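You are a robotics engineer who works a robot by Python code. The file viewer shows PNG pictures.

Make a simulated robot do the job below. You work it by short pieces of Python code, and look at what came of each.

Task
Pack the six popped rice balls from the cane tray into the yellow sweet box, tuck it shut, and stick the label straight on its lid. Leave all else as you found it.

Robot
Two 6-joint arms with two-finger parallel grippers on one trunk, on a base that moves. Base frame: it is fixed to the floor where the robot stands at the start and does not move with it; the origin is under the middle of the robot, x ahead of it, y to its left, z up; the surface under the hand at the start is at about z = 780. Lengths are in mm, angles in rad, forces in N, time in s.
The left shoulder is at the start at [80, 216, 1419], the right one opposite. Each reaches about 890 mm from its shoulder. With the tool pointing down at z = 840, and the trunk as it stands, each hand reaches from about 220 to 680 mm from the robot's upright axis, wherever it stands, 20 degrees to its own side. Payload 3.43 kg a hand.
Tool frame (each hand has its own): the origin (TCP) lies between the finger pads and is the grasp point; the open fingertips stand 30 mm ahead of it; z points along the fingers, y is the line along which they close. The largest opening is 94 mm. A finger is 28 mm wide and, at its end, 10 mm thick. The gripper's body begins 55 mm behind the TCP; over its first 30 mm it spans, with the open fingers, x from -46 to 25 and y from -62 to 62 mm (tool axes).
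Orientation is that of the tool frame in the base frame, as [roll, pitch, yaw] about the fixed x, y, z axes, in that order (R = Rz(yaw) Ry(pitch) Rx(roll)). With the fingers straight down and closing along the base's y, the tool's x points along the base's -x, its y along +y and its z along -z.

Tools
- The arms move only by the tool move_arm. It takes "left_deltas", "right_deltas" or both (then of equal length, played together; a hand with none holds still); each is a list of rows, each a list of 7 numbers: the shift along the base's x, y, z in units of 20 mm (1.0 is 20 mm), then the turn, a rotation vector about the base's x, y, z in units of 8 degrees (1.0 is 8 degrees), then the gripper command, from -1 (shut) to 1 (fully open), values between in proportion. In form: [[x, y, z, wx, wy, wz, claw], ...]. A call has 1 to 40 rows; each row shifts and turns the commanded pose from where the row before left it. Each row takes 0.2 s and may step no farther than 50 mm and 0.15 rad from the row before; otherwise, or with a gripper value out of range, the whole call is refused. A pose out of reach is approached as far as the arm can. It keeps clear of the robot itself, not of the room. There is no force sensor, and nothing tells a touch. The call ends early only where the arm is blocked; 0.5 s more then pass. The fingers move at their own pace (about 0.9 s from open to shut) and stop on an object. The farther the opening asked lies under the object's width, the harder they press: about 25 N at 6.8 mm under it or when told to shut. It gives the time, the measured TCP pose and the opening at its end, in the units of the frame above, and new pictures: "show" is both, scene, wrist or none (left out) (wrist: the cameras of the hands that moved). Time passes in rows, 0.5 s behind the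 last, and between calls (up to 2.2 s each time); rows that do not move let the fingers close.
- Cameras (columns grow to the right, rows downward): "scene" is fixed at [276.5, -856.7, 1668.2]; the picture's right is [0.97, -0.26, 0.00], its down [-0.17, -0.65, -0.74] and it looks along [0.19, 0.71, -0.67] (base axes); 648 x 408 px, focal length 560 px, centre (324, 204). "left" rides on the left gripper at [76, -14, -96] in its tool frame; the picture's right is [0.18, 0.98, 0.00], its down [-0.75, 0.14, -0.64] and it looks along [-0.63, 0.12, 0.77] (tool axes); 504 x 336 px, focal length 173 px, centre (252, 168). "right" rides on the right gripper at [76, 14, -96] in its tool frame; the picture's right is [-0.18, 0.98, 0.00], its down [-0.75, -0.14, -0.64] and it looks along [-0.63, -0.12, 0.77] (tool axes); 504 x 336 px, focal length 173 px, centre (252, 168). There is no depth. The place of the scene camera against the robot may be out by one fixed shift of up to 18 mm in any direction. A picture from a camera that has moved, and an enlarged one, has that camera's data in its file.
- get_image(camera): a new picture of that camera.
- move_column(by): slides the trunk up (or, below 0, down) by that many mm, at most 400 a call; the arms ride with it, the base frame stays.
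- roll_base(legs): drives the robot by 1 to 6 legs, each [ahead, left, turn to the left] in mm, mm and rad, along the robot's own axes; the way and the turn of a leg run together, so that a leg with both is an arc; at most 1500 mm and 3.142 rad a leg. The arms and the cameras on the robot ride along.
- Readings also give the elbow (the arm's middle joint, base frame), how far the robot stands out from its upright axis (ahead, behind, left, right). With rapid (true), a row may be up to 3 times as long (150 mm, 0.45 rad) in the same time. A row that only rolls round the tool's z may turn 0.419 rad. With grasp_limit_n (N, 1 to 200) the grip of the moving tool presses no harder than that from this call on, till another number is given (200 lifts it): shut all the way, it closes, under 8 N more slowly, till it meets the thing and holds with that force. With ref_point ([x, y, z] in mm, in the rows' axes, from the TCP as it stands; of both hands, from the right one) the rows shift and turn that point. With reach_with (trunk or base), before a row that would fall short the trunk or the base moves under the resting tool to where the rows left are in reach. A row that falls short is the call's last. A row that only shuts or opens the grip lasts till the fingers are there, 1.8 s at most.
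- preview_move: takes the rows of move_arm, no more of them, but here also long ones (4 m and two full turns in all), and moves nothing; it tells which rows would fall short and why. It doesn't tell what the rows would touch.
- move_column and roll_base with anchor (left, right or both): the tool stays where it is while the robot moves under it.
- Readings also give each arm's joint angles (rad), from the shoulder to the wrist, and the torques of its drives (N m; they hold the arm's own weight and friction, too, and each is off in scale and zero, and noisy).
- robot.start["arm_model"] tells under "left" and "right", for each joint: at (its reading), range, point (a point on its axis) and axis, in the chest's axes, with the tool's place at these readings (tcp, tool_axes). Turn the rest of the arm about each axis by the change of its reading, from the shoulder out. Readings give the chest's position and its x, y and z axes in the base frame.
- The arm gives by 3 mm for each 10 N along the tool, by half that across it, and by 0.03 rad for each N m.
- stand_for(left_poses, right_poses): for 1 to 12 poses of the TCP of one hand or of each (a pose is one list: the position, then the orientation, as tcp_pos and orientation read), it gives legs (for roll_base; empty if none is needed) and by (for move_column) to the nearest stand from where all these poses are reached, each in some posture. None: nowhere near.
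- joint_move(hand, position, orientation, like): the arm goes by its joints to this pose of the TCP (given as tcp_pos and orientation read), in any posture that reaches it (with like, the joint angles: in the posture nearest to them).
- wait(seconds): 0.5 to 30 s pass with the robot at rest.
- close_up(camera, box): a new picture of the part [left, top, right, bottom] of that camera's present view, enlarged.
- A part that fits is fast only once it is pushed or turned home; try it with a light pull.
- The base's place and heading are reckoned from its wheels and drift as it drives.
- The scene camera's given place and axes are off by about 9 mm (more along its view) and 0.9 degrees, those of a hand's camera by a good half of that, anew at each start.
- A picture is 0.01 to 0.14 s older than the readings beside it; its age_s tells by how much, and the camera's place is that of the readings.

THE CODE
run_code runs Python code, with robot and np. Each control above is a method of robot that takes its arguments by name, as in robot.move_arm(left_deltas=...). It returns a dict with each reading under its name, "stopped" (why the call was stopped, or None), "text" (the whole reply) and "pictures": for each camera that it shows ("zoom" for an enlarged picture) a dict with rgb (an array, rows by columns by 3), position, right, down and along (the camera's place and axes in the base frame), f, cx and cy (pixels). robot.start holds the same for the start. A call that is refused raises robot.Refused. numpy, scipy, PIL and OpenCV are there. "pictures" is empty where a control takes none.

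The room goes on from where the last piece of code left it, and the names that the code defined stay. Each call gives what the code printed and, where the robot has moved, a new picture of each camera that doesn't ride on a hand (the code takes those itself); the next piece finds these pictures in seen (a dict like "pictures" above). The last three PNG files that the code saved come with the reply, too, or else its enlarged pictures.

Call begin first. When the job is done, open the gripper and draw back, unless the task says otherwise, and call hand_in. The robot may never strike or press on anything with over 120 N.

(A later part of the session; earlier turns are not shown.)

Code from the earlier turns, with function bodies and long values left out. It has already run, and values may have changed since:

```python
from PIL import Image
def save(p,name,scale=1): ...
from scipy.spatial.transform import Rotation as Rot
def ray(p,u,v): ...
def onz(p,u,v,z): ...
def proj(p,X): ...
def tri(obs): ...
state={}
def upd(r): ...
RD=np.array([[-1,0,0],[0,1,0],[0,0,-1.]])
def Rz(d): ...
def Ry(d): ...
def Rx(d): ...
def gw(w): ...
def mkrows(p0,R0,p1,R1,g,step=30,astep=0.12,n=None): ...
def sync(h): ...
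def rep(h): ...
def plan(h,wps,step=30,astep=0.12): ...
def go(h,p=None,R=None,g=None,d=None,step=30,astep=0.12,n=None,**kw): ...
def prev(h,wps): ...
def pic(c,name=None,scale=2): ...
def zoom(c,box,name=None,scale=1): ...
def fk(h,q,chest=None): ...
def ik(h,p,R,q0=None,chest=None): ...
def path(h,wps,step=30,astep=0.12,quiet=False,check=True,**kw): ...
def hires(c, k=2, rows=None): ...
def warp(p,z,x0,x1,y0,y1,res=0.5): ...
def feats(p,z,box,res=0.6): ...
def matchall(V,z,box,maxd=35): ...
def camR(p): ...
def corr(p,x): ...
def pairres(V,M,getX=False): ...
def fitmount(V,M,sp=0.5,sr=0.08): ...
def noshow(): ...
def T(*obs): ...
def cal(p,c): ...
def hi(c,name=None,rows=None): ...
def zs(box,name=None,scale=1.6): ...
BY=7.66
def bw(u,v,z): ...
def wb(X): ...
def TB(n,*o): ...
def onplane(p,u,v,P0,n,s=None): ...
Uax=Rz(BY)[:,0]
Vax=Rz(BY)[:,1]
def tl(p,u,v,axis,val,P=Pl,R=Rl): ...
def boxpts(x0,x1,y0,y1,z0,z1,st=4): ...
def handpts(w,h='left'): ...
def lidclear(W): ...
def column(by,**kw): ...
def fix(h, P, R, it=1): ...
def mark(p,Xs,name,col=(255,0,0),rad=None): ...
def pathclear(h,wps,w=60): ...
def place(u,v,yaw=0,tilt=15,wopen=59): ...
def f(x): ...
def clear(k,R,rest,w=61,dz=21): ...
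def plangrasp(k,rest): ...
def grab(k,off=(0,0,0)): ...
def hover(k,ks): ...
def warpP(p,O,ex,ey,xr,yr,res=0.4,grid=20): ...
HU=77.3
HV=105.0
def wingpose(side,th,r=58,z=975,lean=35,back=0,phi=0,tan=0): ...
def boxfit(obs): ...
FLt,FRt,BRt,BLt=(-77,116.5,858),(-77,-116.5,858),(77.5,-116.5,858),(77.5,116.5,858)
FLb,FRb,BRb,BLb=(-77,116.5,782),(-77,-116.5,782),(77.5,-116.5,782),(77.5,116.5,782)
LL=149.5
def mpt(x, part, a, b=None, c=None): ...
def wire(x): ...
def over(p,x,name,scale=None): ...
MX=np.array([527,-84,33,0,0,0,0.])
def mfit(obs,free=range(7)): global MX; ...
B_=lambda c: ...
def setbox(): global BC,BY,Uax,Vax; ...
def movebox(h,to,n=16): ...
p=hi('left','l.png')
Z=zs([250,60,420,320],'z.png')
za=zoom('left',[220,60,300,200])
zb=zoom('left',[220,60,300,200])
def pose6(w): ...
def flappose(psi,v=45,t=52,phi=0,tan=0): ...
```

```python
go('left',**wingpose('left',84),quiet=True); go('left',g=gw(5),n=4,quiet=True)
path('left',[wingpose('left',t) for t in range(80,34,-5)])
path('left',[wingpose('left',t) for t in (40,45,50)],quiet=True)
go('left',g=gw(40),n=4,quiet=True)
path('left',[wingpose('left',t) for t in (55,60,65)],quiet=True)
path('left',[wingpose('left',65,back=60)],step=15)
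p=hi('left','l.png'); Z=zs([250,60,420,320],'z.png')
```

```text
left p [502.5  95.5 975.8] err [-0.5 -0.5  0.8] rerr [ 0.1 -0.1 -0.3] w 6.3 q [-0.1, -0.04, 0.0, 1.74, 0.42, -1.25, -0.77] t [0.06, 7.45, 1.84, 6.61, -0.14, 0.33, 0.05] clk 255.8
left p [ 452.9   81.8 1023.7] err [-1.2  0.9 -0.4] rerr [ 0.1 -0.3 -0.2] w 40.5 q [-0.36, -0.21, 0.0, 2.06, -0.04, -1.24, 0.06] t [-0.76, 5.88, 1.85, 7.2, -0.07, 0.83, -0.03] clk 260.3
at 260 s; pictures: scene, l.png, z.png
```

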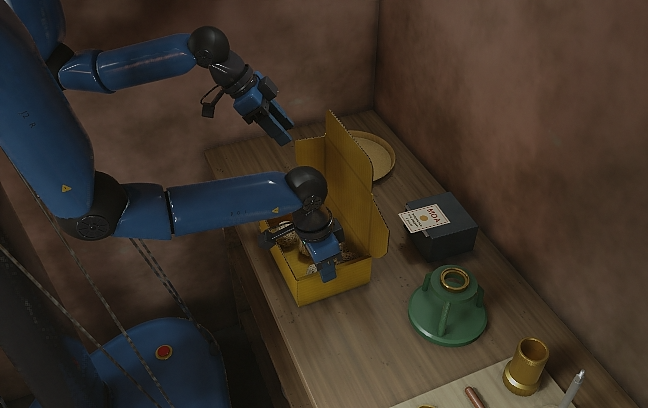

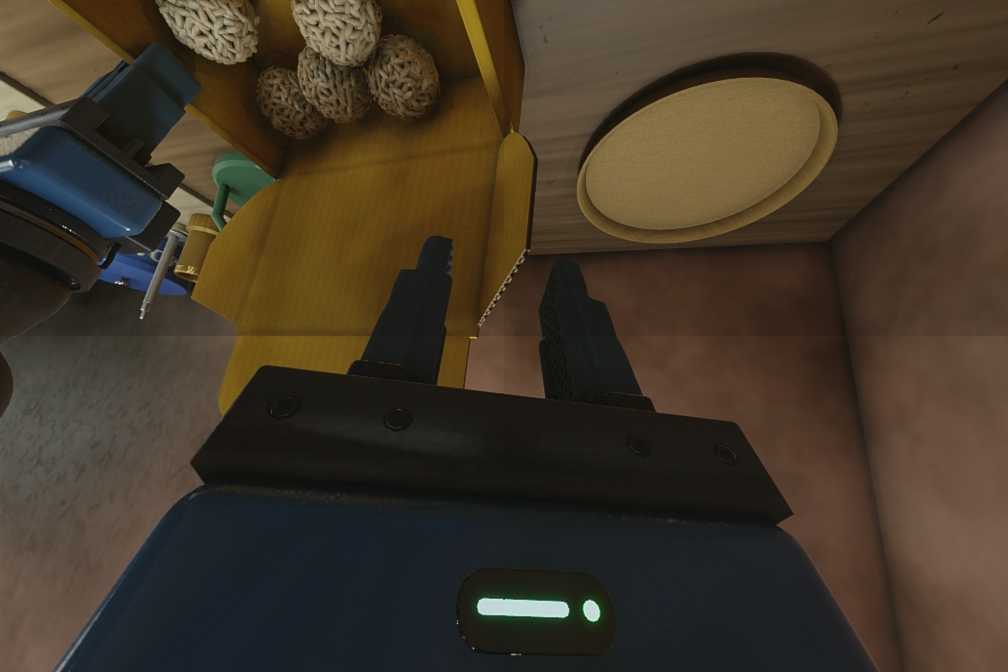

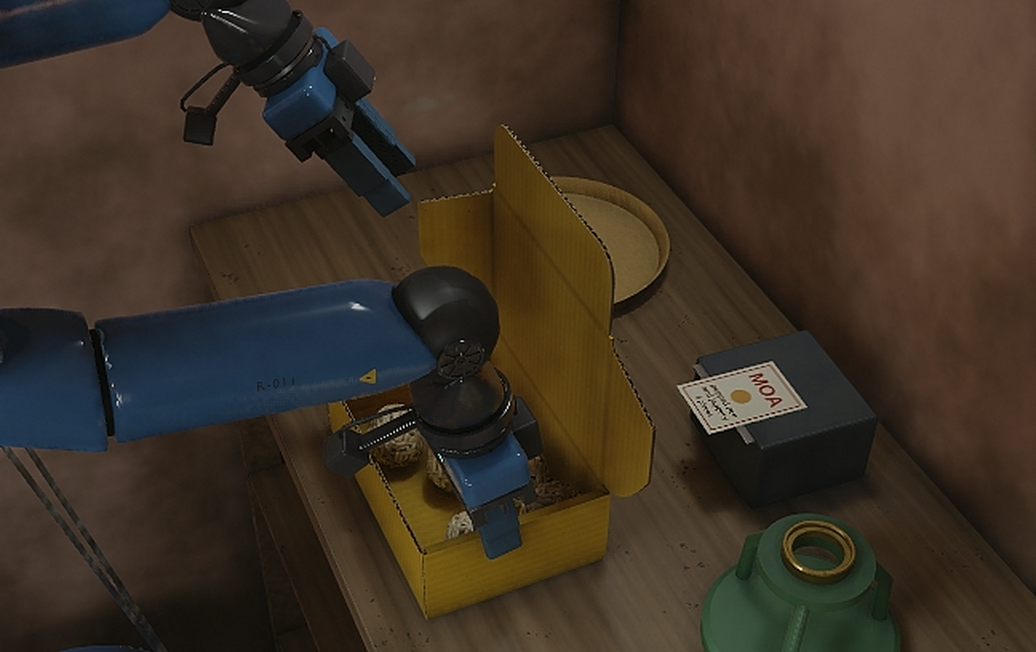

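```python
mfit([(Z,425,553,B_(FRt)),(Z,427,618,B_(FRb)),(Z,610,494,B_(BRt)),(Z,607,560,B_(BRb)),(p,527,250,('L',65,119)),(Z,419,202,('L',65,119)),(Z,494,184,('lid',HV,LL)),(p,476,338,('lid',HV,LL)),(Z,612,338,('lid',-HV,LL)),(Z,655,430,('R',65,119)),(Z,502,125,('flap',82,67)),(p,236,333,('lid',-HV,LL)),(p,191,297,('R',65,119))])
setbox()
wps=[dict(p=bw(30,190,1050),R=Rz(BY-50)@Ry(-20)@RD),flappose(0,v=185),flappose(0,v=60)]+[flappose(f,v=60) for f in range(8,97,8)]+[flappose(65,v=60),flappose(65,v=60,t=105)]
r=prev('left',wps)
```

```text
cx,cy,yaw,phi,thL,thR,psi [479.9 -61.4   7.8   0.4  52.    0.6   1.8] res [-0.6  1.8  0.7  0.6  0.4 -0.3 -1.  -2.3  0.4  0.   0.3  0.9  0.4 -0.3
  1.8  0.   0.2  2.1 -2.1  0.9  0.7  2.4 -0.4 -0.5  0.9  1.5]
31 every row is in reach
at 260 s; pictures: scene
```

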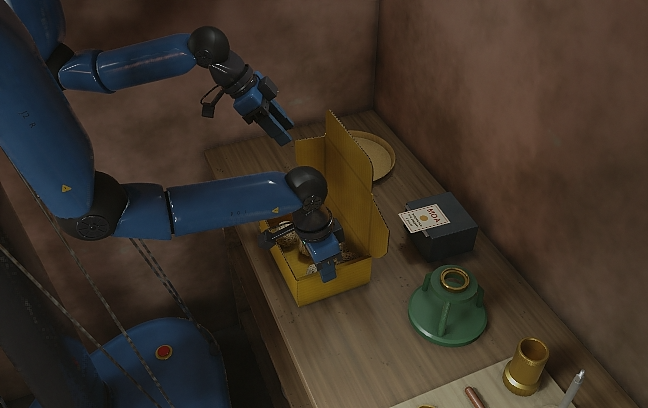

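```python
path('left',[dict(p=bw(30,190,1055),R=Rz(BY-50)@Ry(-20)@RD,g=gw(28)),flappose(0,v=185)])
print(wb(state['left']['p']))
path('left',[flappose(0,v=135)],step=15)
p=hi('left'); over(p,MX,'l.png'); Z=zs([250,20,420,200],'z.png')
```

```text
left p [ 531.1  132.6 1058.5] err [-0.2  0.2  0. ] rerr [-0.1  0.1 -0.2] w 27.6 q [-0.18, 0.33, 0.0, 1.65, 0.0, -1.98, -1.26] t [-1.47, 14.32, 1.89, 6.45, -0.19, -0.06, -0.02] clk 263.2
[  77.1  185.3 1058.5]
left p [ 536.7   82.7 1058.5] err [-1.4 -0.1  0. ] rerr [-0.2  0.1 -0.3] w 27.6 q [-0.28, 0.38, 0.0, 1.58, 0.0, -1.96, -1.15] t [-0.65, 14.51, 1.84, 6.82, -0.02, 0.03, -0.06] clk 264.5
at 264 s; pictures: scene, l.png, z.png
```

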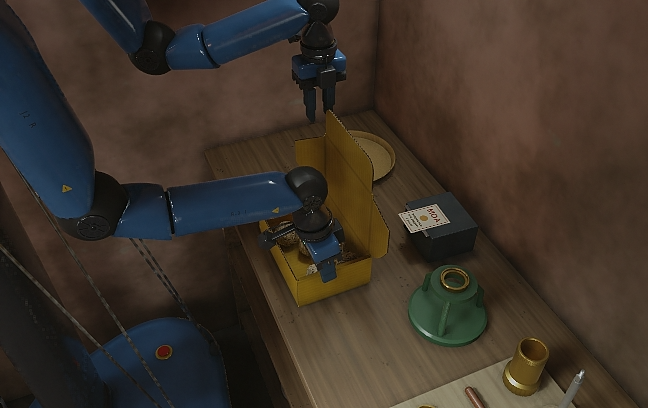

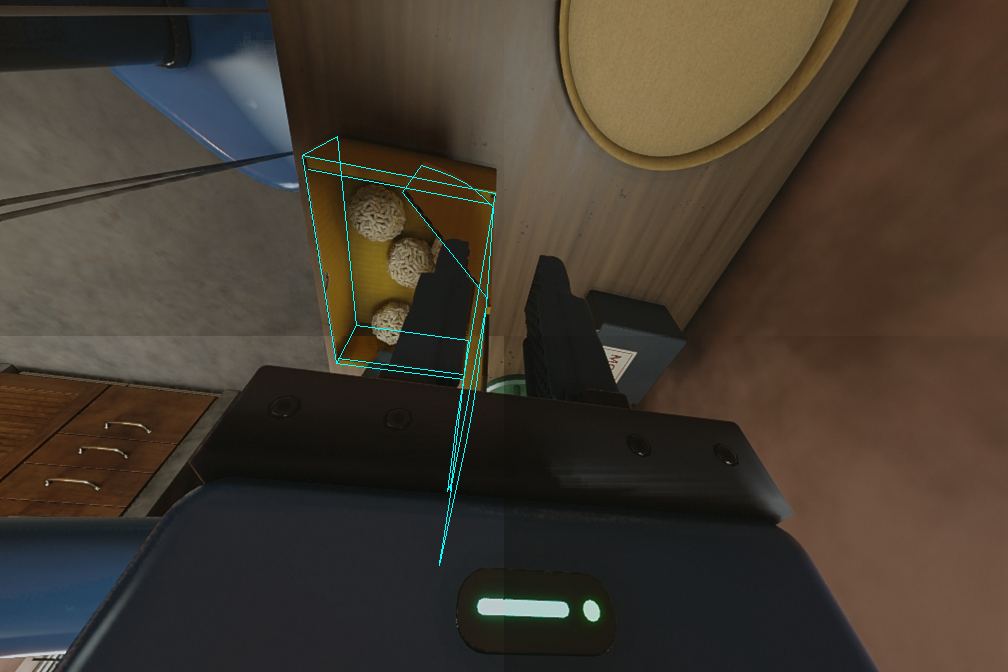

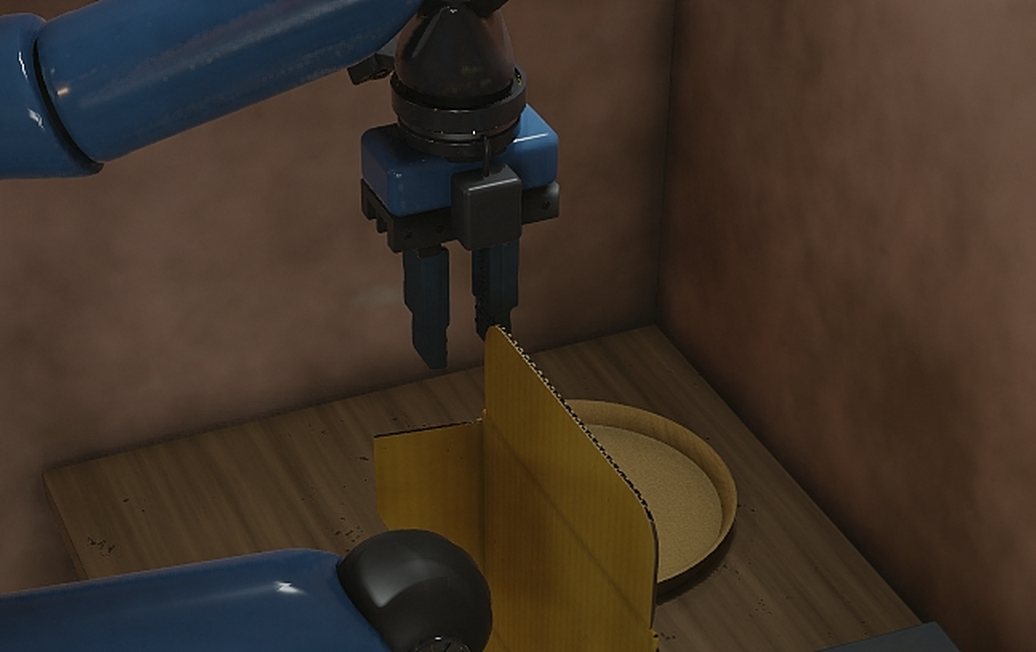

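```python
path('left',[flappose(0,v=60)],step=15)
go('left',g=gw(5),n=4)
path('left',[flappose(f,v=60) for f in range(5,56,5)])
MX[6]=55; MX[3]=0; Z=zs([250,60,420,320]); over(Z,MX,'z.png'); p=hi('left'); over(p,MX,'l.png')
```

```text
left p [ 546.4    7.3 1057.9] err [-1.9 -1.2 -0.6] rerr [-0.3  0.1 -0.3] w 27.6 q [-0.42, 0.47, 0.0, 1.43, 0.0, -1.9, -1.02] t [-0.9, 16.15, 1.89, 6.91, -0.08, 0.02, -0.05] clk 266.2
left p [ 546.4    9.1 1058.5] err [-1.9  0.6  0. ] rerr [-0.2  0.  -0.2] w 6.5 q [-0.42, 0.47, 0.0, 1.43, 0.0, -1.9, -1.02] t [-1.28, 15.86, 1.78, 6.52, -0.01, -0.05, -0.07] clk 267.6
left p [ 503.     2.2 1038.4] err [-3.1 -0.5  2.1] rerr [-0.2  0.3 -0.2] w 7.0 q [-0.74, -0.02, 0.0, 1.76, -0.76, -1.14, -0.59] t [-0.62, 8.1, 1.82, 6.34, -0.93, 0.44, 0.03] clk 270.2
at 270 s; pictures: scene, z.png, l.png
```

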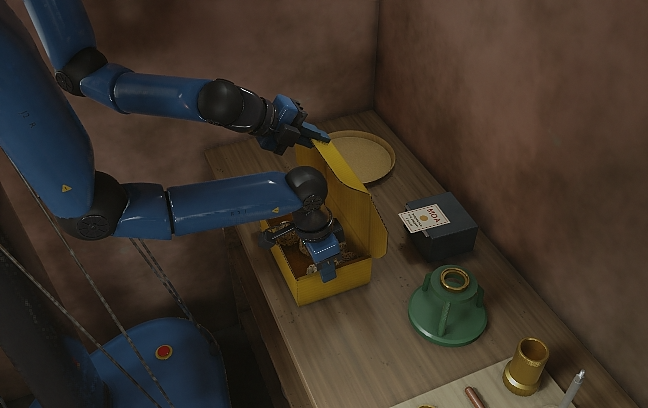

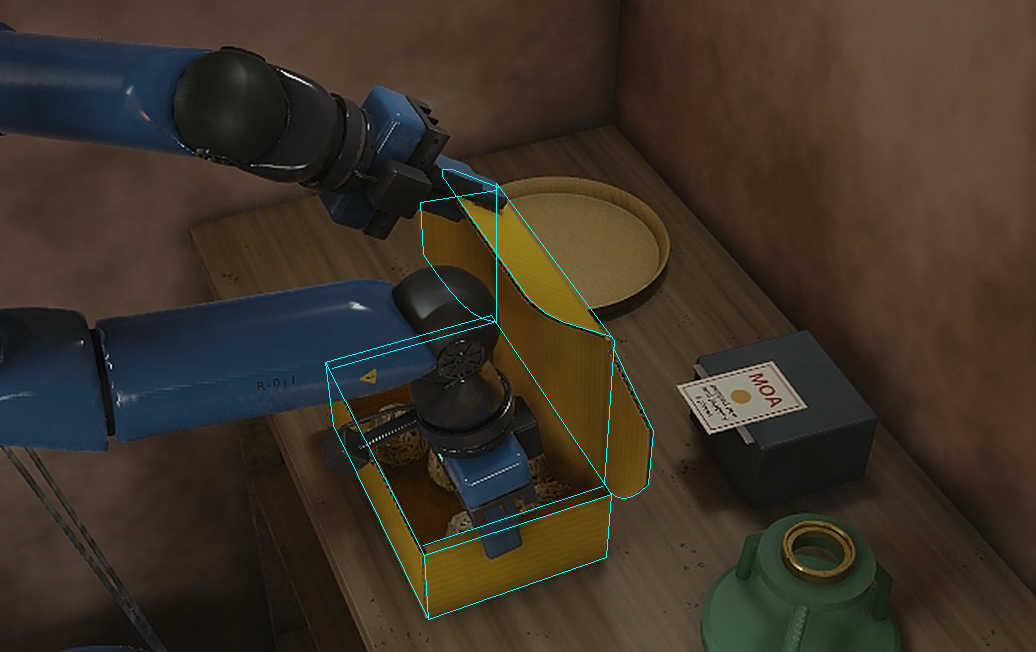

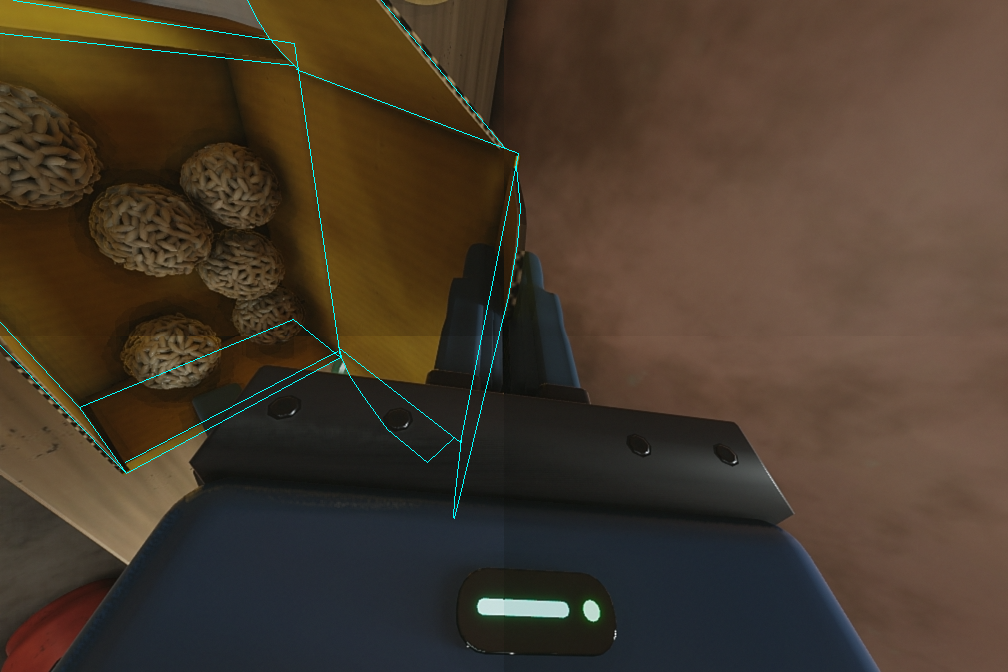

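```python
path('left',[flappose(f,v=60) for f in range(60,96,5)])
path('left',[flappose(f,v=60) for f in range(90,69,-5)],quiet=True)
go('left',g=gw(36),n=4,quiet=True)
path('left',[flappose(65,v=60),flappose(63,v=60,t=110)],step=15)
Z=zs([250,60,420,320],'z.png'); p=hi('left','l.png')
```

```text
left p [ 493.7    2.2 1002.5] err [-3.3  0.7  0.5] rerr [ 0.2  0.3 -0.2] w 6.9 q [-0.85, 0.01, 0.0, 1.18, -1.9, -1.07, 0.49] t [0.0, 7.85, 1.85, 5.81, -0.77, -1.04, -0.18] clk 272.2
left p [ 449.5   -3.5 1056.7] err [-1.7  1.3  0.3] rerr [ 0.2 -0.3 -0.3] w 35.7 q [-0.92, -0.13, 0.0, 1.86, -0.98, -1.18, -0.4] t [-1.05, 6.76, 1.78, 7.5, -0.97, 0.4, -0.05] clk 276.9
at 277 s; pictures: scene, z.png, l.png
```

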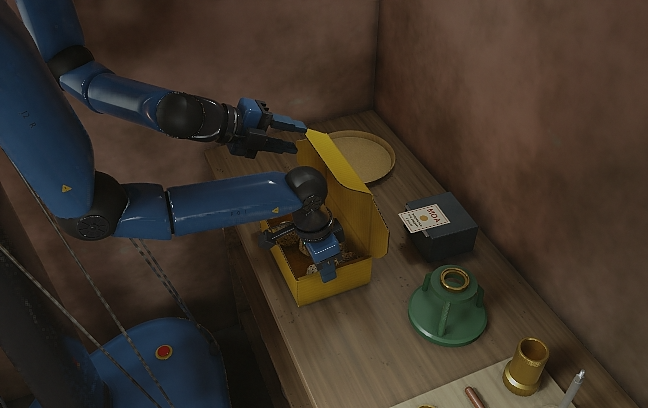

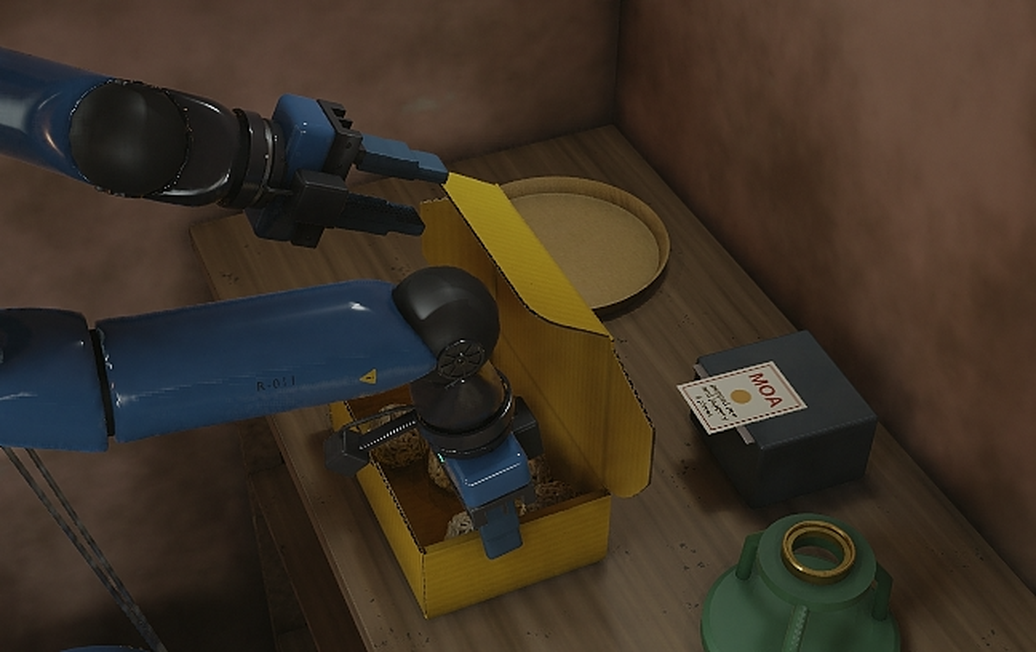

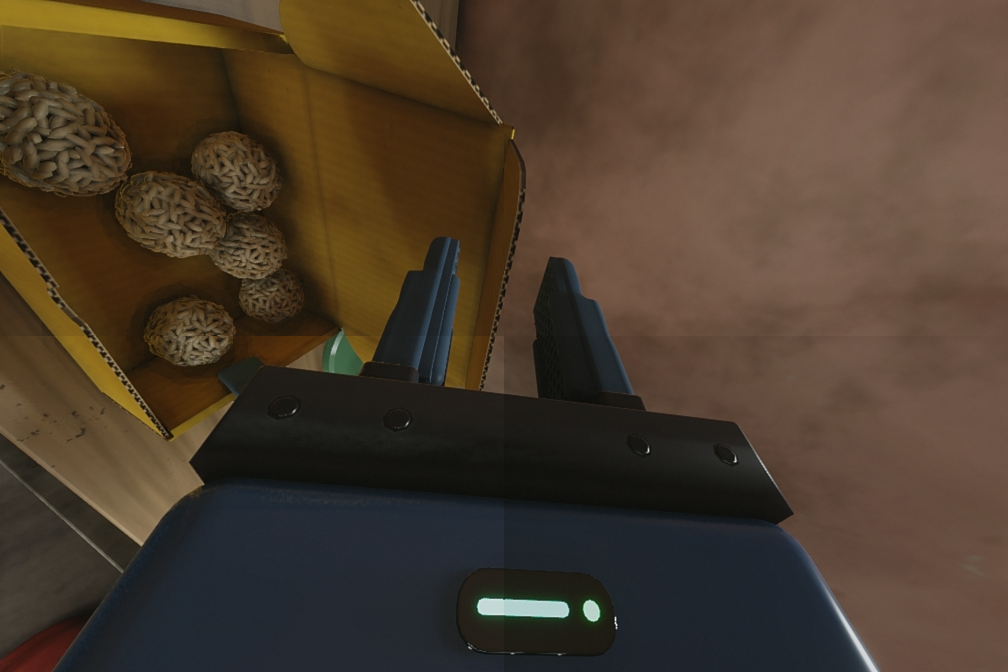

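```python
go('right',g=gw(26),n=4,quiet=True)
path('right',[dict(d=[-12,-2,50]),dict(p=bw(-40,-230,950)),dict(p=bw(-20,-260,1010),R=Rz(BY+45)@Ry(-25)@RD)],step=20)
pr=hi('right','r.png'); Z=zs([250,60,420,320],'z.png')
go('left',**wingpose('left',54,back=75),g=gw(28)); pl=hi('left','l.png')
```

```text
right p [ 495.4 -321.9 1012.4] err [ 0.  -0.2  2.4] rerr [ 0.2 -0.1 -0. ] w 25.9 q [0.45, 0.14, 0.0, 1.7, 0.44, -1.73, -1.27] t [-0.54, 11.51, -0.06, 5.59, 0.42, 0.28, 0.21] clk 282.0
left p [ 452.6  101.1 1038. ] err [-0.6  0.3  1.6] rerr [-0.3 -0.4  0. ] w 27.4 q [-0.22, -0.21, 0.0, 2.1, 0.17, -1.3, -0.28] t [-1.08, 4.8, 1.83, 7.45, 0.14, 0.82, -0.05] clk 284.7
at 285 s; pictures: scene, r.png, z.png, l.png
```

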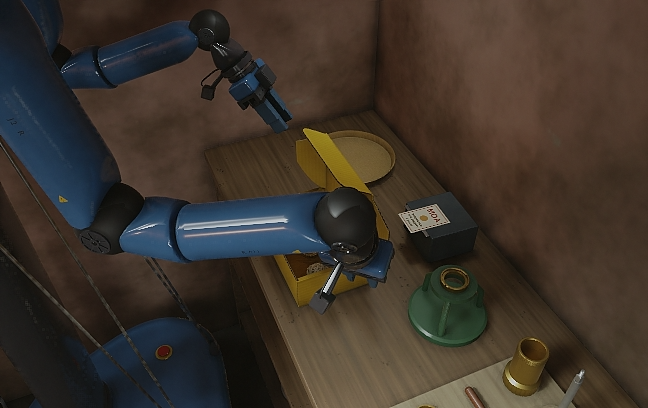

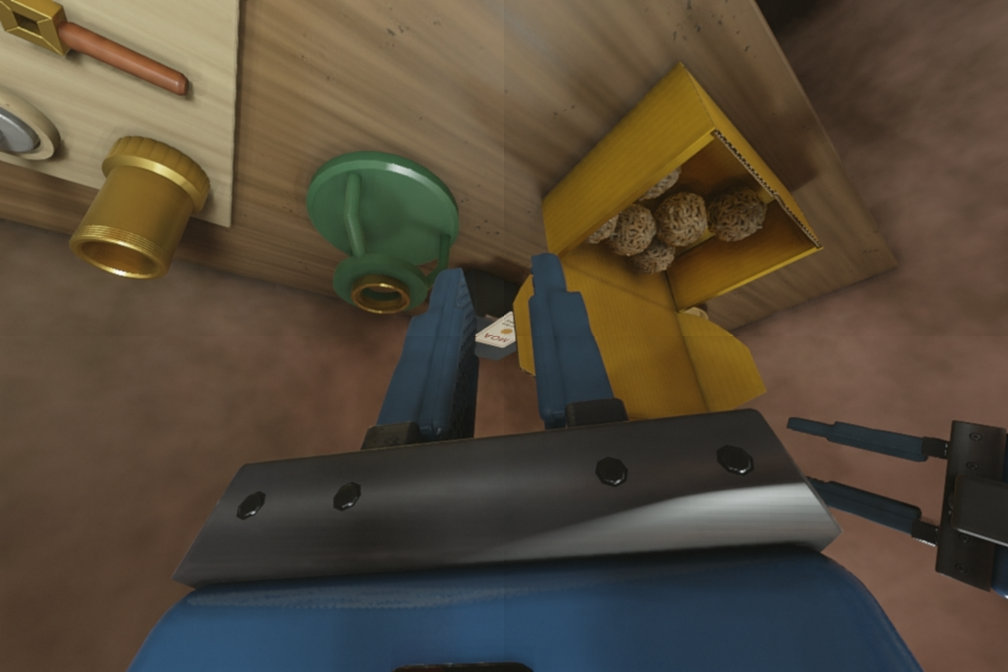

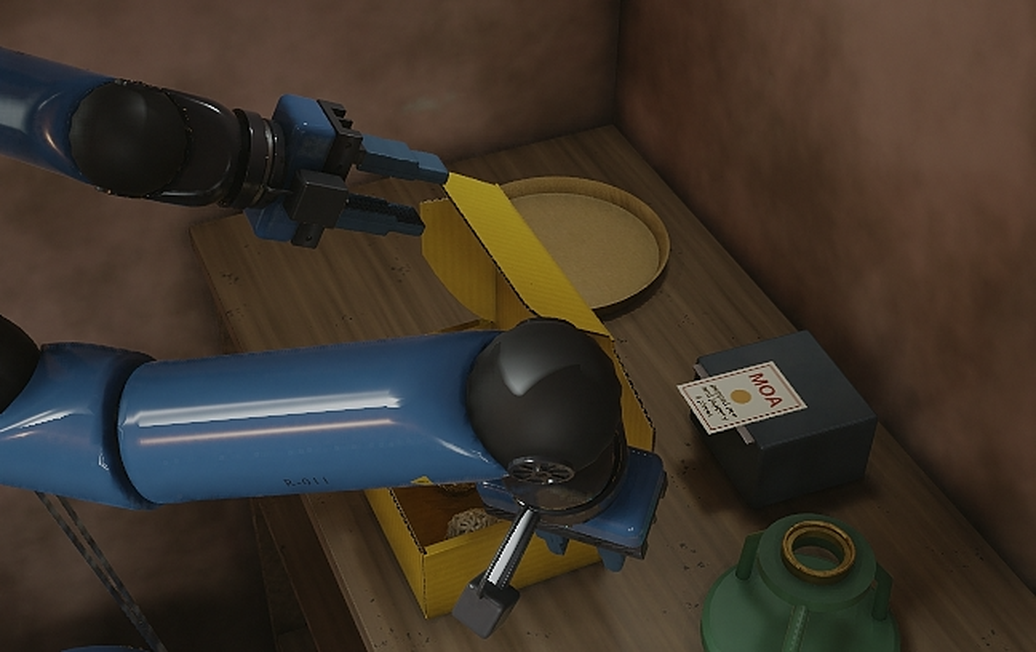

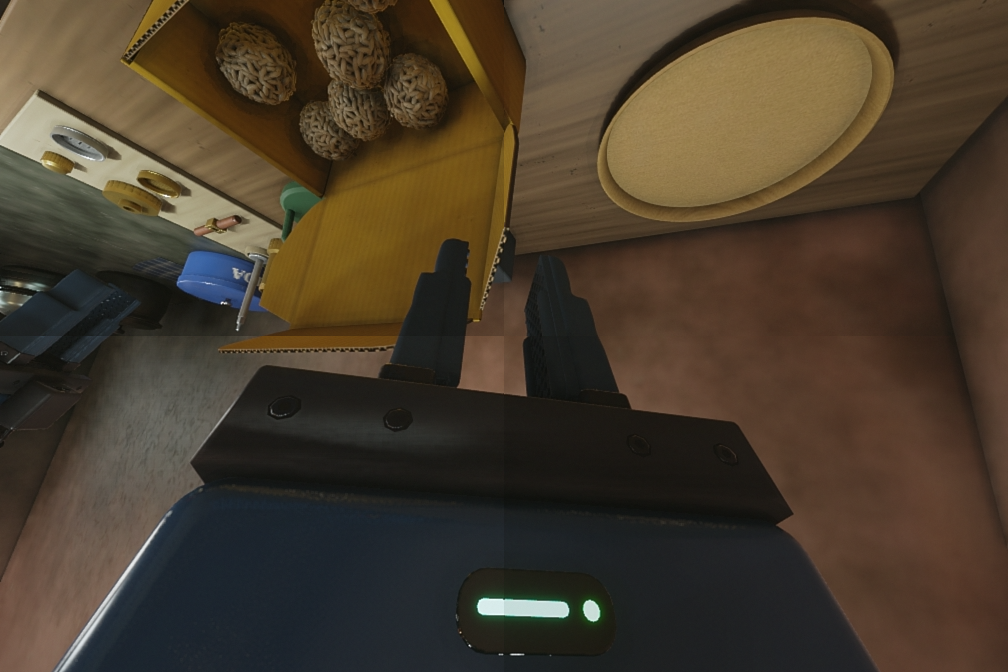

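```python
mfit([(Z,425,553,B_(FRt)),(Z,427,618,B_(FRb)),(pr,712,130,B_(FRt)),(pr,680,63,B_(FRb)),(pr,543,198,B_(BRb)),(pr,823,247,B_(FLt)),(pl,122,62,B_(FRt)),(pl,526,63,B_(BLb)),(pl,506,229,('L',65,119)),(pr,766,392,('L',65,119)),(Z,419,202,('L',65,119)),(pl,480,321,('lid',HV,LL)),(Z,612,338,('lid',-HV,LL)),(Z,655,430,('R',65,119)),(pl,260,305,('R',65,119)),(pl,221,351,('flap',-84,66.5)),(Z,540,316,('flap',-82,67))])
setbox()
for a,b in [((256,63),(658,180)),((351,42),(683,218)),((415,91),(652,252)),((358,107),(632,228))]: print(wb(onz(pl,*a,809.5)))
print(wb(onz(pr,738,213,809.5)),wb(onz(pl,331,129,809.5)))
FP=np.array([mpt(MX,'flap',v,t) for v in np.arange(-100,101,2.5) for t in np.arange(0,68,2.5) if abs(v)<=80 or t<=48 or np.hypot(abs(v)-80,t-48)<=20.1])
from scipy.spatial import cKDTree
kd=cKDTree(FP)
def flapclear(h,w,wd=7):
    F,Bd=handpts(wd,h); return kd.query(np.vstack([F,Bd])@w['R'].T+w['p'])[0].min()
for lean,z,r in [(35,975,58),(40,970,60),(45,968,60),(30,975,60)]:
    print(lean,z,r,[round(flapclear('right',wingpose('right',t,r=r,z=z,lean=lean)),1) for t in (0,30,50,60,70,80,92)],round(flapclear('left',wingpose('left',92,r=r,z=z,lean=lean),28),1))
```

```text
cx,cy,yaw,phi,thL,thR,psi [479.5 -63.3   7.9  -0.5  51.9   1.   60.2] res [-0.4  3.4  1.   2.2  0.3 -0.8 -2.2 -0.6 -2.5  4.6 -1.1  1.2 -0.9 -1.9
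  0.9 -3.1 -0.5  0.4 -1.  -0.4  1.9  0.8  0.8 -0.3  2.6  2.6 -0.3  1.7
  0.8 -0.8  1.6 -1.4 -8.1 -6.2]
[-21.6 -79.6 809.5]
[ -1.6   9.9 809.5]
[ 47.6  29.4 809.5]
[ 40.1 -31.  809.5]
[-38.7  54.8 809.5] [ 47.5 -78.  809.5]
35 975 58 [np.float64(54.1), np.float64(44.9), np.float64(30.3), np.float64(23.1), np.float64(16.9), np.float64(10.8), np.float64(4.6)] 4.6
40 970 60 [np.float64(58.1), np.float64(50.7), np.float64(35.3), np.float64(27.6), np.float64(20.4), np.float64(12.5), np.float64(5.6)] 5.6
45 968 60 [np.float64(59.1), np.float64(56.0), np.float64(40.5), np.float64(32.8), np.float64(25.5), np.float64(17.8), np.float64(10.9)] 10.9
30 975 60 [np.float64(56.1), np.float64(41.0), np.float64(27.1), np.float64(20.0), np.float64(14.2), np.float64(8.3), np.float64(3.5)] 3.5
at 285 s; pictures: none, as the robot has not moved
```

```python
go('left',p=bw(-30,230,1030),R=Rz(BY-30)@Ry(-30)@RD,quiet=True)
Rg=Rz(BY)@Ry(-10)@RD
path('right',[dict(p=bw(-40,-200,970),R=Rg),dict(p=bw(-32,-111.7,930),g=gw(26))])
pr=hi('right'); over(pr,MX,'r.png')
go('left',p=bw(-5,90,1010),R=Rz(BY-20)@Ry(-15)@RD,quiet=True) if flapclear('left',dict(p=bw(-5,90,1010),R=Rz(BY-20)@Ry(-15)@RD),28)>60 else go('left',p=bw(-50,70,980),R=Rz(BY)@Ry(-5)@RD)
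pl=hi('left'); over(pl,MX,'l.png')
```

```text
right p [ 463.  -177.8  932.1] err [-0.1  0.5  2.1] rerr [-0.1  0.1  0.2] w 25.9 q [-0.1, -0.02, 0.0, 1.69, 0.0, -1.5, -0.04] t [0.14, 8.53, -0.18, 5.95, 0.11, 0.18, 0.13] clk 288.5
left p [419.4  -0.8 981.3] err [-0.9  0.   1.3] rerr [ 0.3 -0.1 -0. ] w 27.4 q [-0.6, 0.1, 0.0, 1.72, -0.07, -1.75, 0.72] t [-0.64, 9.94, 1.8, 7.16, -0.08, 0.21, -0.06] clk 290.2
at 290 s; pictures: scene, r.png, l.png
```

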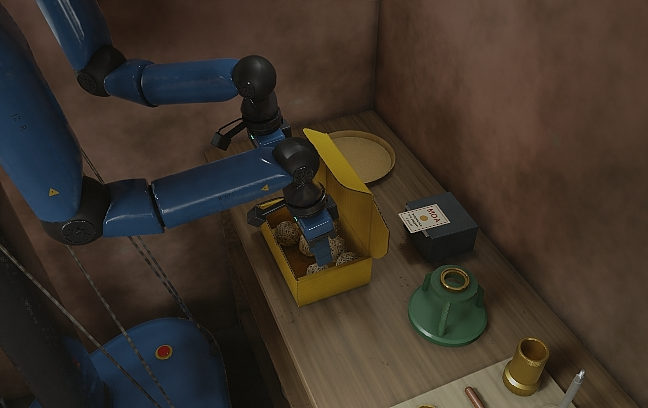

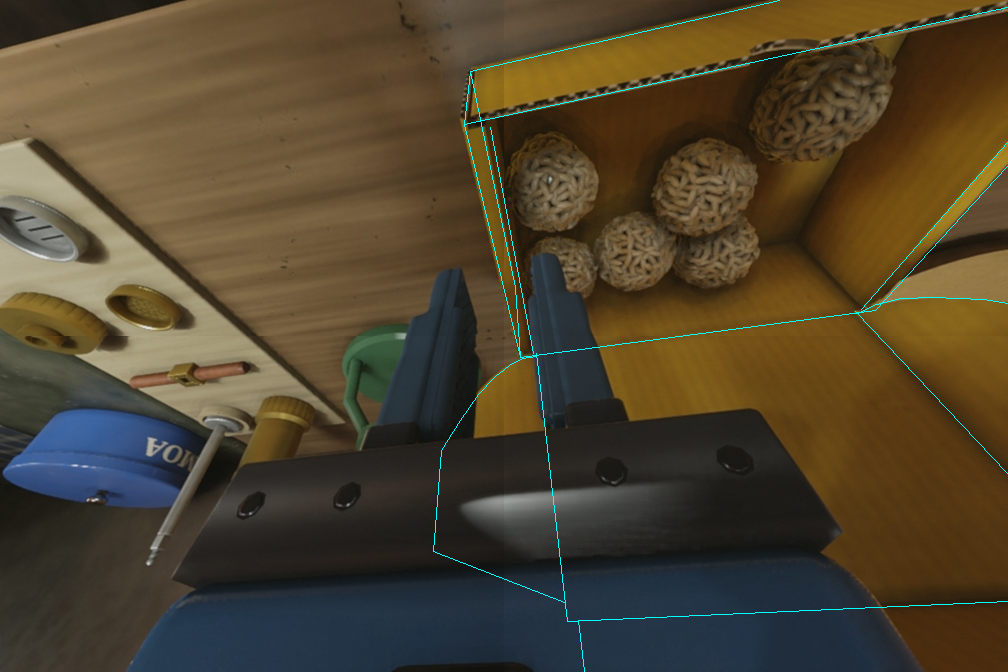

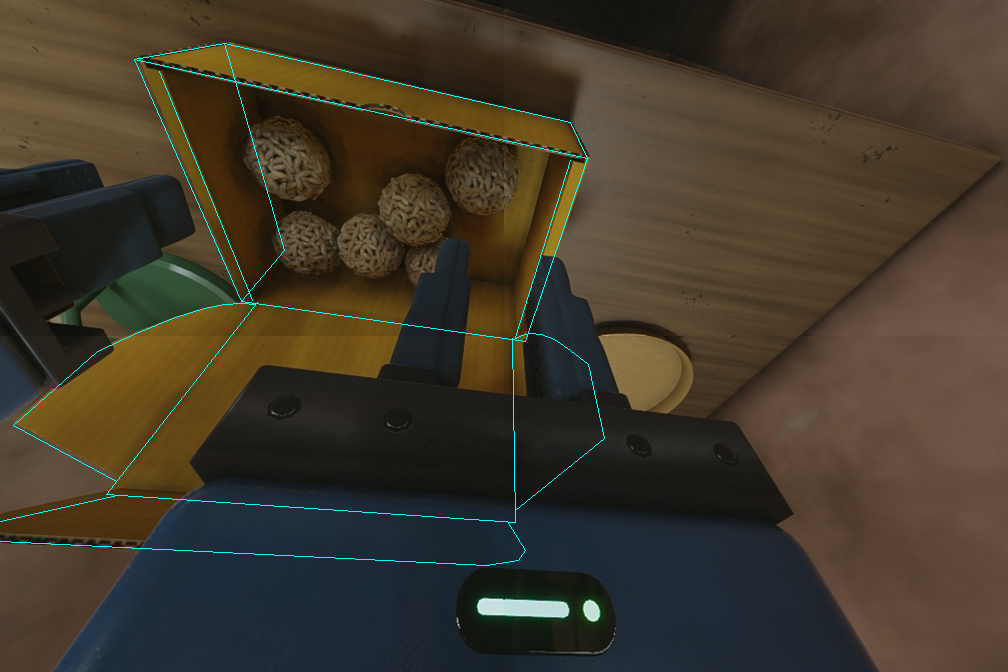

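```python
for n,a,b in [('A',(552,183),(288,159)),('B',(562,270),(308,243)),('C',(636,252),(372,245)),('E',(705,189),(415,209)),('F',(820,102),(482,176))]:
    X,r=T((pr,*a),(pl,*b)); print(n,wb(X),r,wb(onz(pl,*b,809.5)))
print(wb(onz(pr,717,249,809.5)))
print('inner wall base',wb(onz(pl,284,250,783)),wb(onz(pl,254,88,783)),wb(onz(pr,802,243,783)))
```

```text
A [-20.8 -80.1 806.7] [array([-0. , -0.2]), array([0. , 0.1])] [-22.1 -78.6 809.5]
B [ 45.2 -77.8 809.3] [array([-0.1,  0.8]), array([ 0.3, -0.7])] [ 45.8 -78.  809.5]
C [ 38.6 -25.3 808.6] [array([ 0.1, -1. ]), array([-0.2,  0.8])] [ 37.2 -24.8 809.5]
E [ -1.4  10.6 809.6] [array([ 0.2, -1.2]), array([-0.1,  0.9])] [ -2.1  10.7 809.5]
F [-36.6  58.8 807.3] [array([-0.2,  0.7]), array([ 0.1, -0.4])] [-37.2  58.8 809.5]
[ 47.6  30.8 809.5]
inner wall base [  76.2 -115.4  783. ] [ -55.1 -104.3  783. ] [ 78.  113.7 783. ]
at 290 s; pictures: none, as the robot has not moved
```

```python
go('right',p=bw(-25,-111.7,872),step=15)
go('right',g=-1,n=1,grasp_limit_n=22); go('right',n=2,quiet=True)
go('right',d=-Vax*15,n=1); go('right',n=8,quiet=True)
MX[:2]-=Vax[:2]*15; setbox()
pl=hi('left'); over(pl,MX,'l.png')
```

```text
right p [ 470.6 -178.5  873.2] err [ 0.6 -1.1  1.2] rerr [-0.1  0.1  0.2] w 25.9 q [-0.09, 0.02, 0.0, 1.47, 0.01, -1.31, -0.05] t [-0.37, 9.0, -0.05, 5.84, 0.01, 0.18, 0.19] clk 291.6
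right p [ 470.7 -178.6  873.3] err [ 0.7 -1.2  1.3] rerr [-0.1  0.1  0.2] w 8.7 q [-0.09, 0.02, 0.0, 1.47, 0.01, -1.31, -0.04] t [-0.16, 9.27, -0.16, 5.49, 0.01, 0.31, 0.17] clk 293.2
right p [ 472.  -192.7  873.3] err [-0.1 -0.5  1.3] rerr [ 0.1 -0.   0.1] w 8.7 q [-0.05, 0.02, 0.0, 1.46, 0.02, -1.31, -0.09] t [0.74, 8.97, -0.14, 5.45, -0.39, 0.24, 0.15] clk 294.4
at 296 s; pictures: scene, l.png
```

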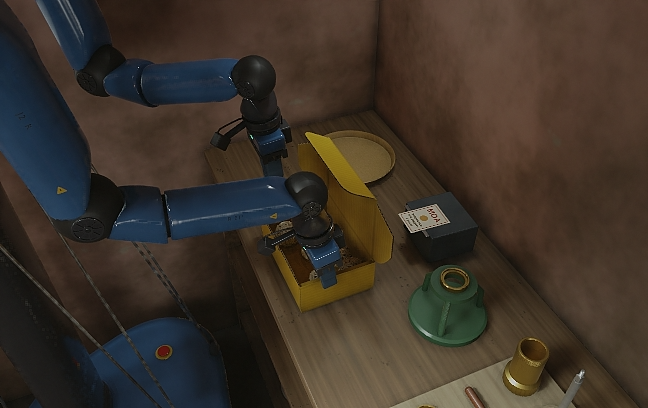

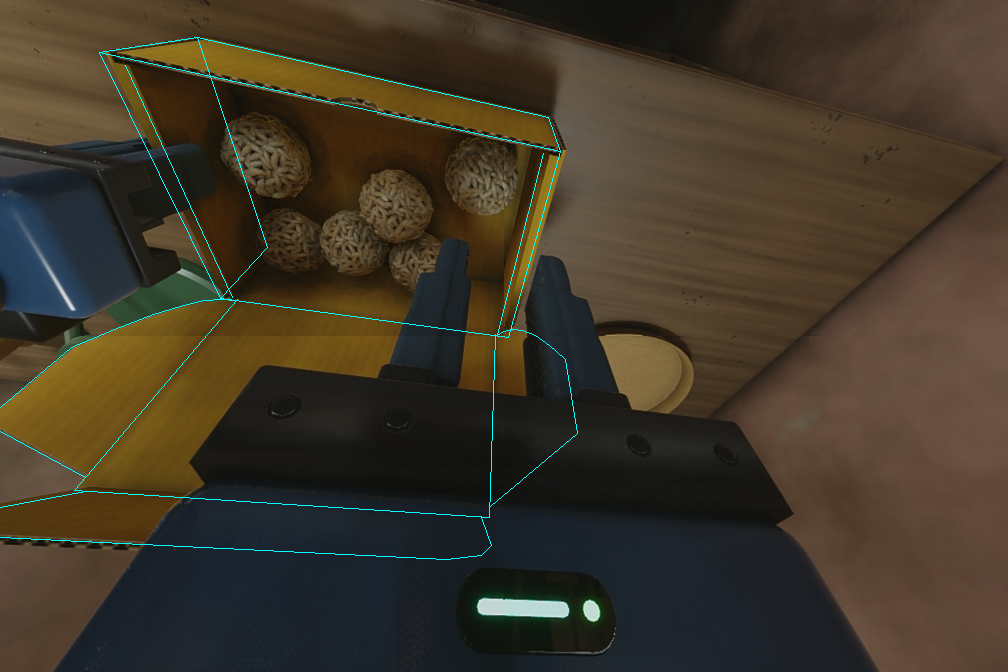

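```python
go('left',g=gw(5),n=4); go('left',g=-1,n=4); go('left',g=gw(28),n=4)
z=cal(zoom('left',[100,45,270,158]),'left'); save(z,'l.png',2)
```

```text
left p [418.4  -2.  981. ] err [-1.9 -1.2  1. ] rerr [ 0.2 -0.1 -0.2] w 5.3 q [-0.6, 0.1, 0.0, 1.72, -0.06, -1.75, 0.72] t [-1.16, 10.28, 1.82, 6.85, -0.15, 0.13, -0.04] clk 297.5
left p [418.6  -1.9 981.8] err [-1.7 -1.1  1.8] rerr [ 0.2 -0.1 -0.2] w 0.2 q [-0.6, 0.1, 0.0, 1.72, -0.06, -1.75, 0.72] t [-1.11, 10.16, 1.81, 6.84, -0.15, 0.08, -0.02] clk 298.9
left p [419.   -0.4 981.1] err [-1.3  0.4  1.1] rerr [ 0.2 -0.1 -0.2] w 27.9 q [-0.6, 0.1, 0.0, 1.72, -0.06, -1.75, 0.72] t [-1.12, 10.19, 1.83, 6.81, -0.15, 0.1, -0.02] clk 300.5
at 301 s; pictures: scene, l.png
```

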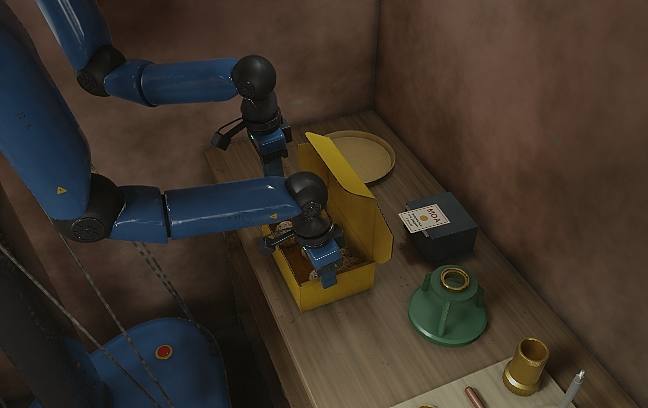

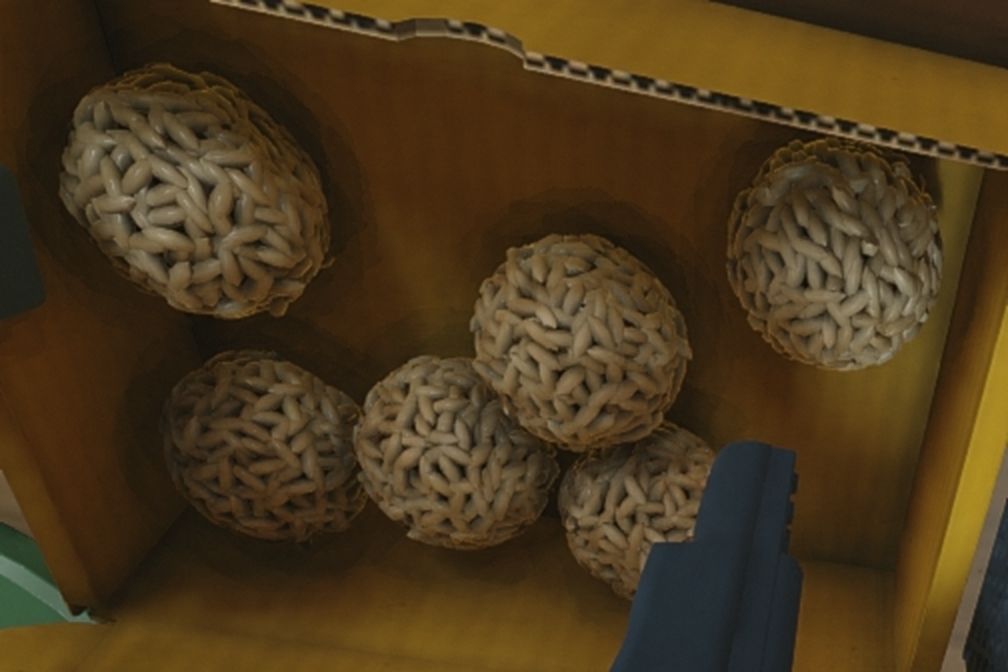

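```python
def slide(h,vs,ax=None):
    ax=Vax if ax is None else ax
    path(h,[dict(d=ax*v,n=1) for v in vs]+[dict(n=6)],quiet=True); MX[:2]+=ax[:2]*sum(vs); setbox()
slide('right',[1,2,3,4,5,5,5,4,3,2,1])
slide('right',[-26,-14,-7,-3])
pl=hi('left'); over(pl,MX,'l.png'); rep('right')
```

```text
right p [ 475.  -207.6  873.1] err [ 0.9 -0.5  1.1] rerr [ 0.1 -0.   0.2] w 8.7 q [-0.01, 0.03, 0.0, 1.46, 0.03, -1.31, -0.14] t [0.0, 10.02, -0.17, 5.41, -0.19, 0.3, 0.24] clk 306.1
at 306 s; pictures: scene, l.png
```

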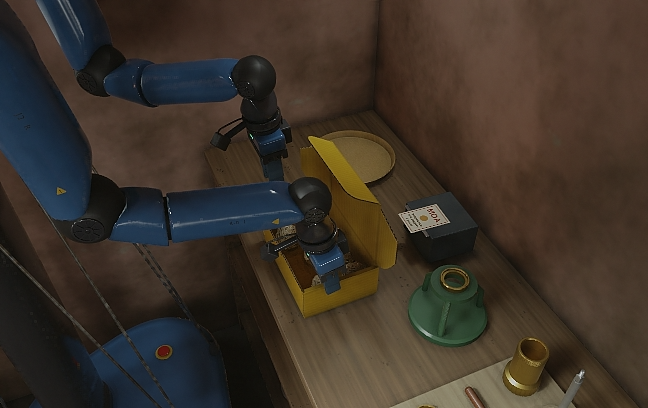

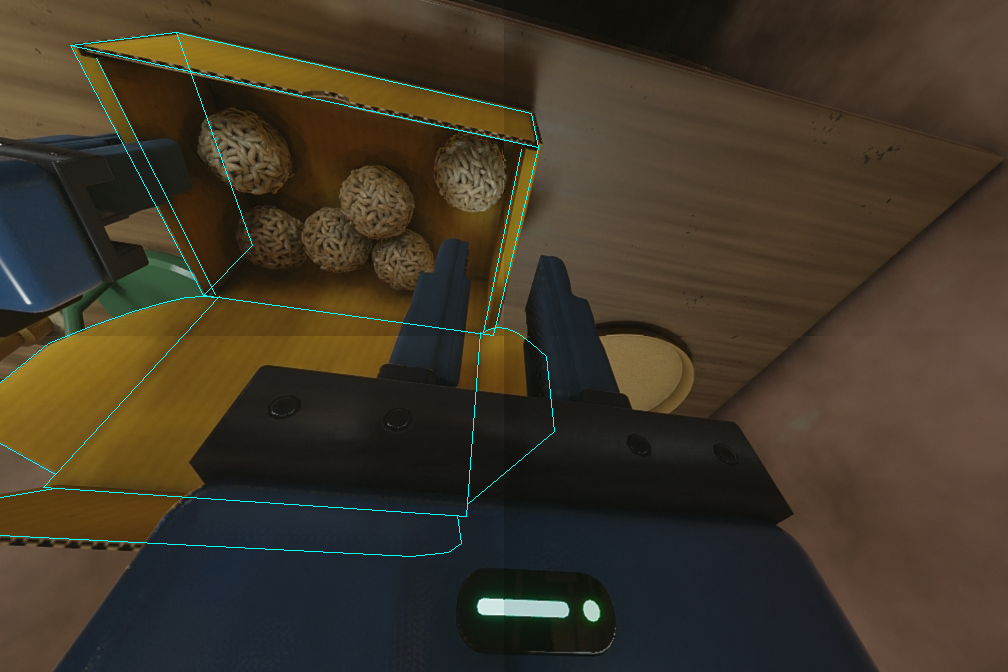

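```python
go('left',p=bw(-55,100,1000),quiet=True)
slide('right',[1,2,3,4,5,6,7,7,7,7,6,5,4,3,2,1])
slide('right',[-48,-22,-9,-3])
pl=hi('left'); over(pl,MX,'l.png'); rep('right')
```

```text
right p [ 478.2 -217.6  873.1] err [2.4 1.4 1.1] rerr [-0.  -0.   0.2] w 8.7 q [0.02, 0.03, 0.0, 1.45, 0.03, -1.31, -0.17] t [-0.14, 9.41, 0.05, 5.5, 0.04, 0.38, 0.19] clk 313.4
at 313 s; pictures: scene, l.png
```

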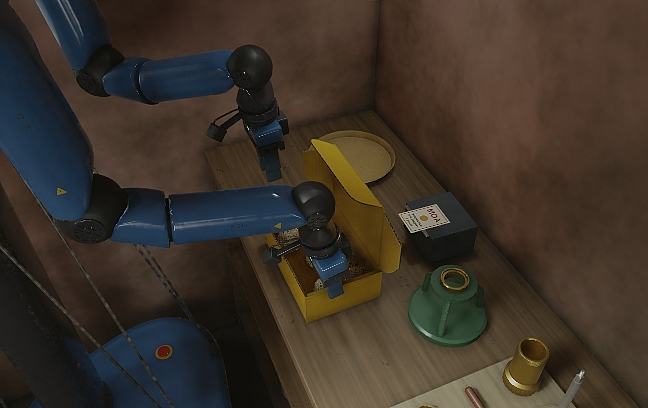

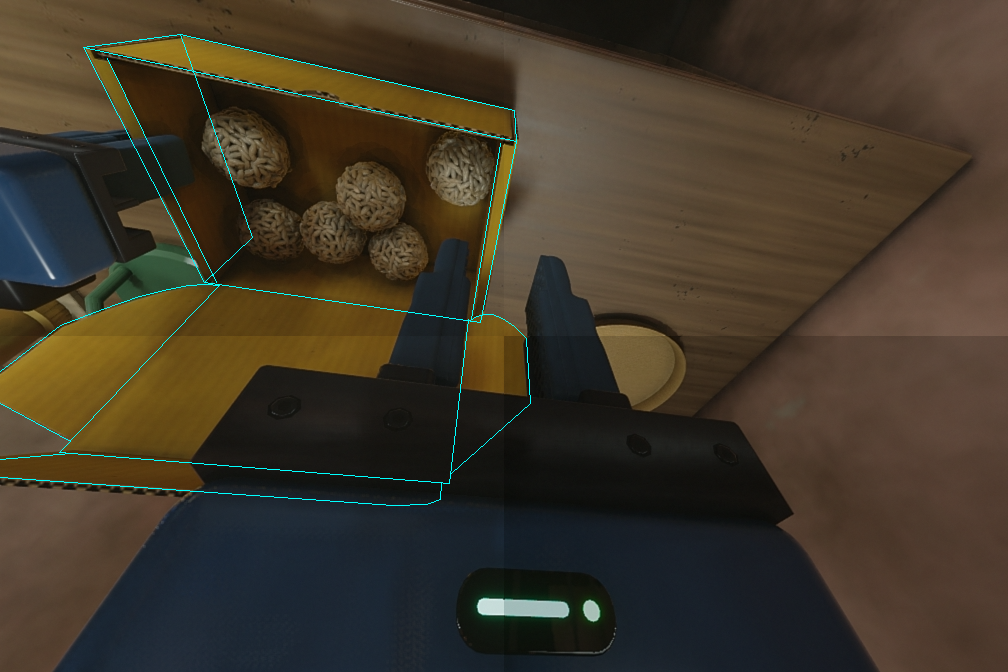

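```python
slide('right',[1,2,3,4,5,6,6,5,4,3,2,1])
def cloud(x):
    P=[]
    for v in np.arange(-100,101,3):
        for t in np.arange(0,68,3):
            if abs(v)<=80 or t<=48 or np.hypot(abs(v)-80,t-48)<=20.1: P.append(mpt(x,'flap',v,t))
    for v in np.arange(-105,106,5):
        for s in np.arange(0,150,5): P.append(mpt(x,'lid',v,s))
    for r in np.arange(0,66,3.25):
        lo=np.interp(r,[0,10,20,30,42,54,65],[2,3,7,15,28,46,65]); hi_=143-24*r/65
        for s in np.linspace(lo,hi_,30): P+=[mpt(x,'L',r,s),mpt(x,'R',r,s)]
    n=len(P)
    for z in np.arange(786,859,6):
        for u in np.arange(-77,78,3): P+=[mpt(x,'box',u,v,z) for v in(-116,-107,107,116)]
        for v in np.arange(-116,117,3): P+=[mpt(x,'box',u,v,z) for u in(-77,-74,75)]
    return np.array(P),n
CL,nl=cloud(MX)
def tiltM(a): 
    Rt=Rot.from_rotvec(-Uax*np.radians(a)).as_matrix(); c=bw(0,116.5,780); return Rt,c
F,Bd=handpts(0,'left'); H=np.vstack([F,Bd])
for tl_ in (20,23,26,30):
    R=Rz(BY)@Ry(-tl_)@RD; P=bw(42,88,808)-R[:,2]*30; out=[]
    for a in (0,6,12):
        Rt,c=tiltM(a); W=(CL-c)@Rt.T+c
        out+=[round(cKDTree(W[:nl]).query(H@R.T+P)[0].min(),1),round(cKDTree(W[nl:]).query(H@R.T+P)[0].min(),1)]
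    print(tl_,out,ik('left',P,R)[1])
print(wb(tiltM(10)[0]@(bw(0,-116,780)-tiltM(10)[1])+tiltM(10)[1]))
```

```text
20 [np.float64(1.0), np.float64(5.0), np.float64(10.5), np.float64(10.1), np.float64(13.0), np.float64(8.2)] 4.477187701801546e-13
23 [np.float64(3.9), np.float64(5.0), np.float64(14.0), np.float64(9.9), np.float64(22.7), np.float64(3.3)] 3.494813191354694e-13
26 [np.float64(9.4), np.float64(5.1), np.float64(17.6), np.float64(6.7), np.float64(25.3), np.float64(0.5)] 2.694944577161658e-13
30 [np.float64(17.0), np.float64(5.0), np.float64(22.4), np.float64(1.9), np.float64(29.3), np.float64(1.9)] 9.174851450126318e-13
[  -0.  -112.5  820.4]
at 317 s; pictures: scene
```

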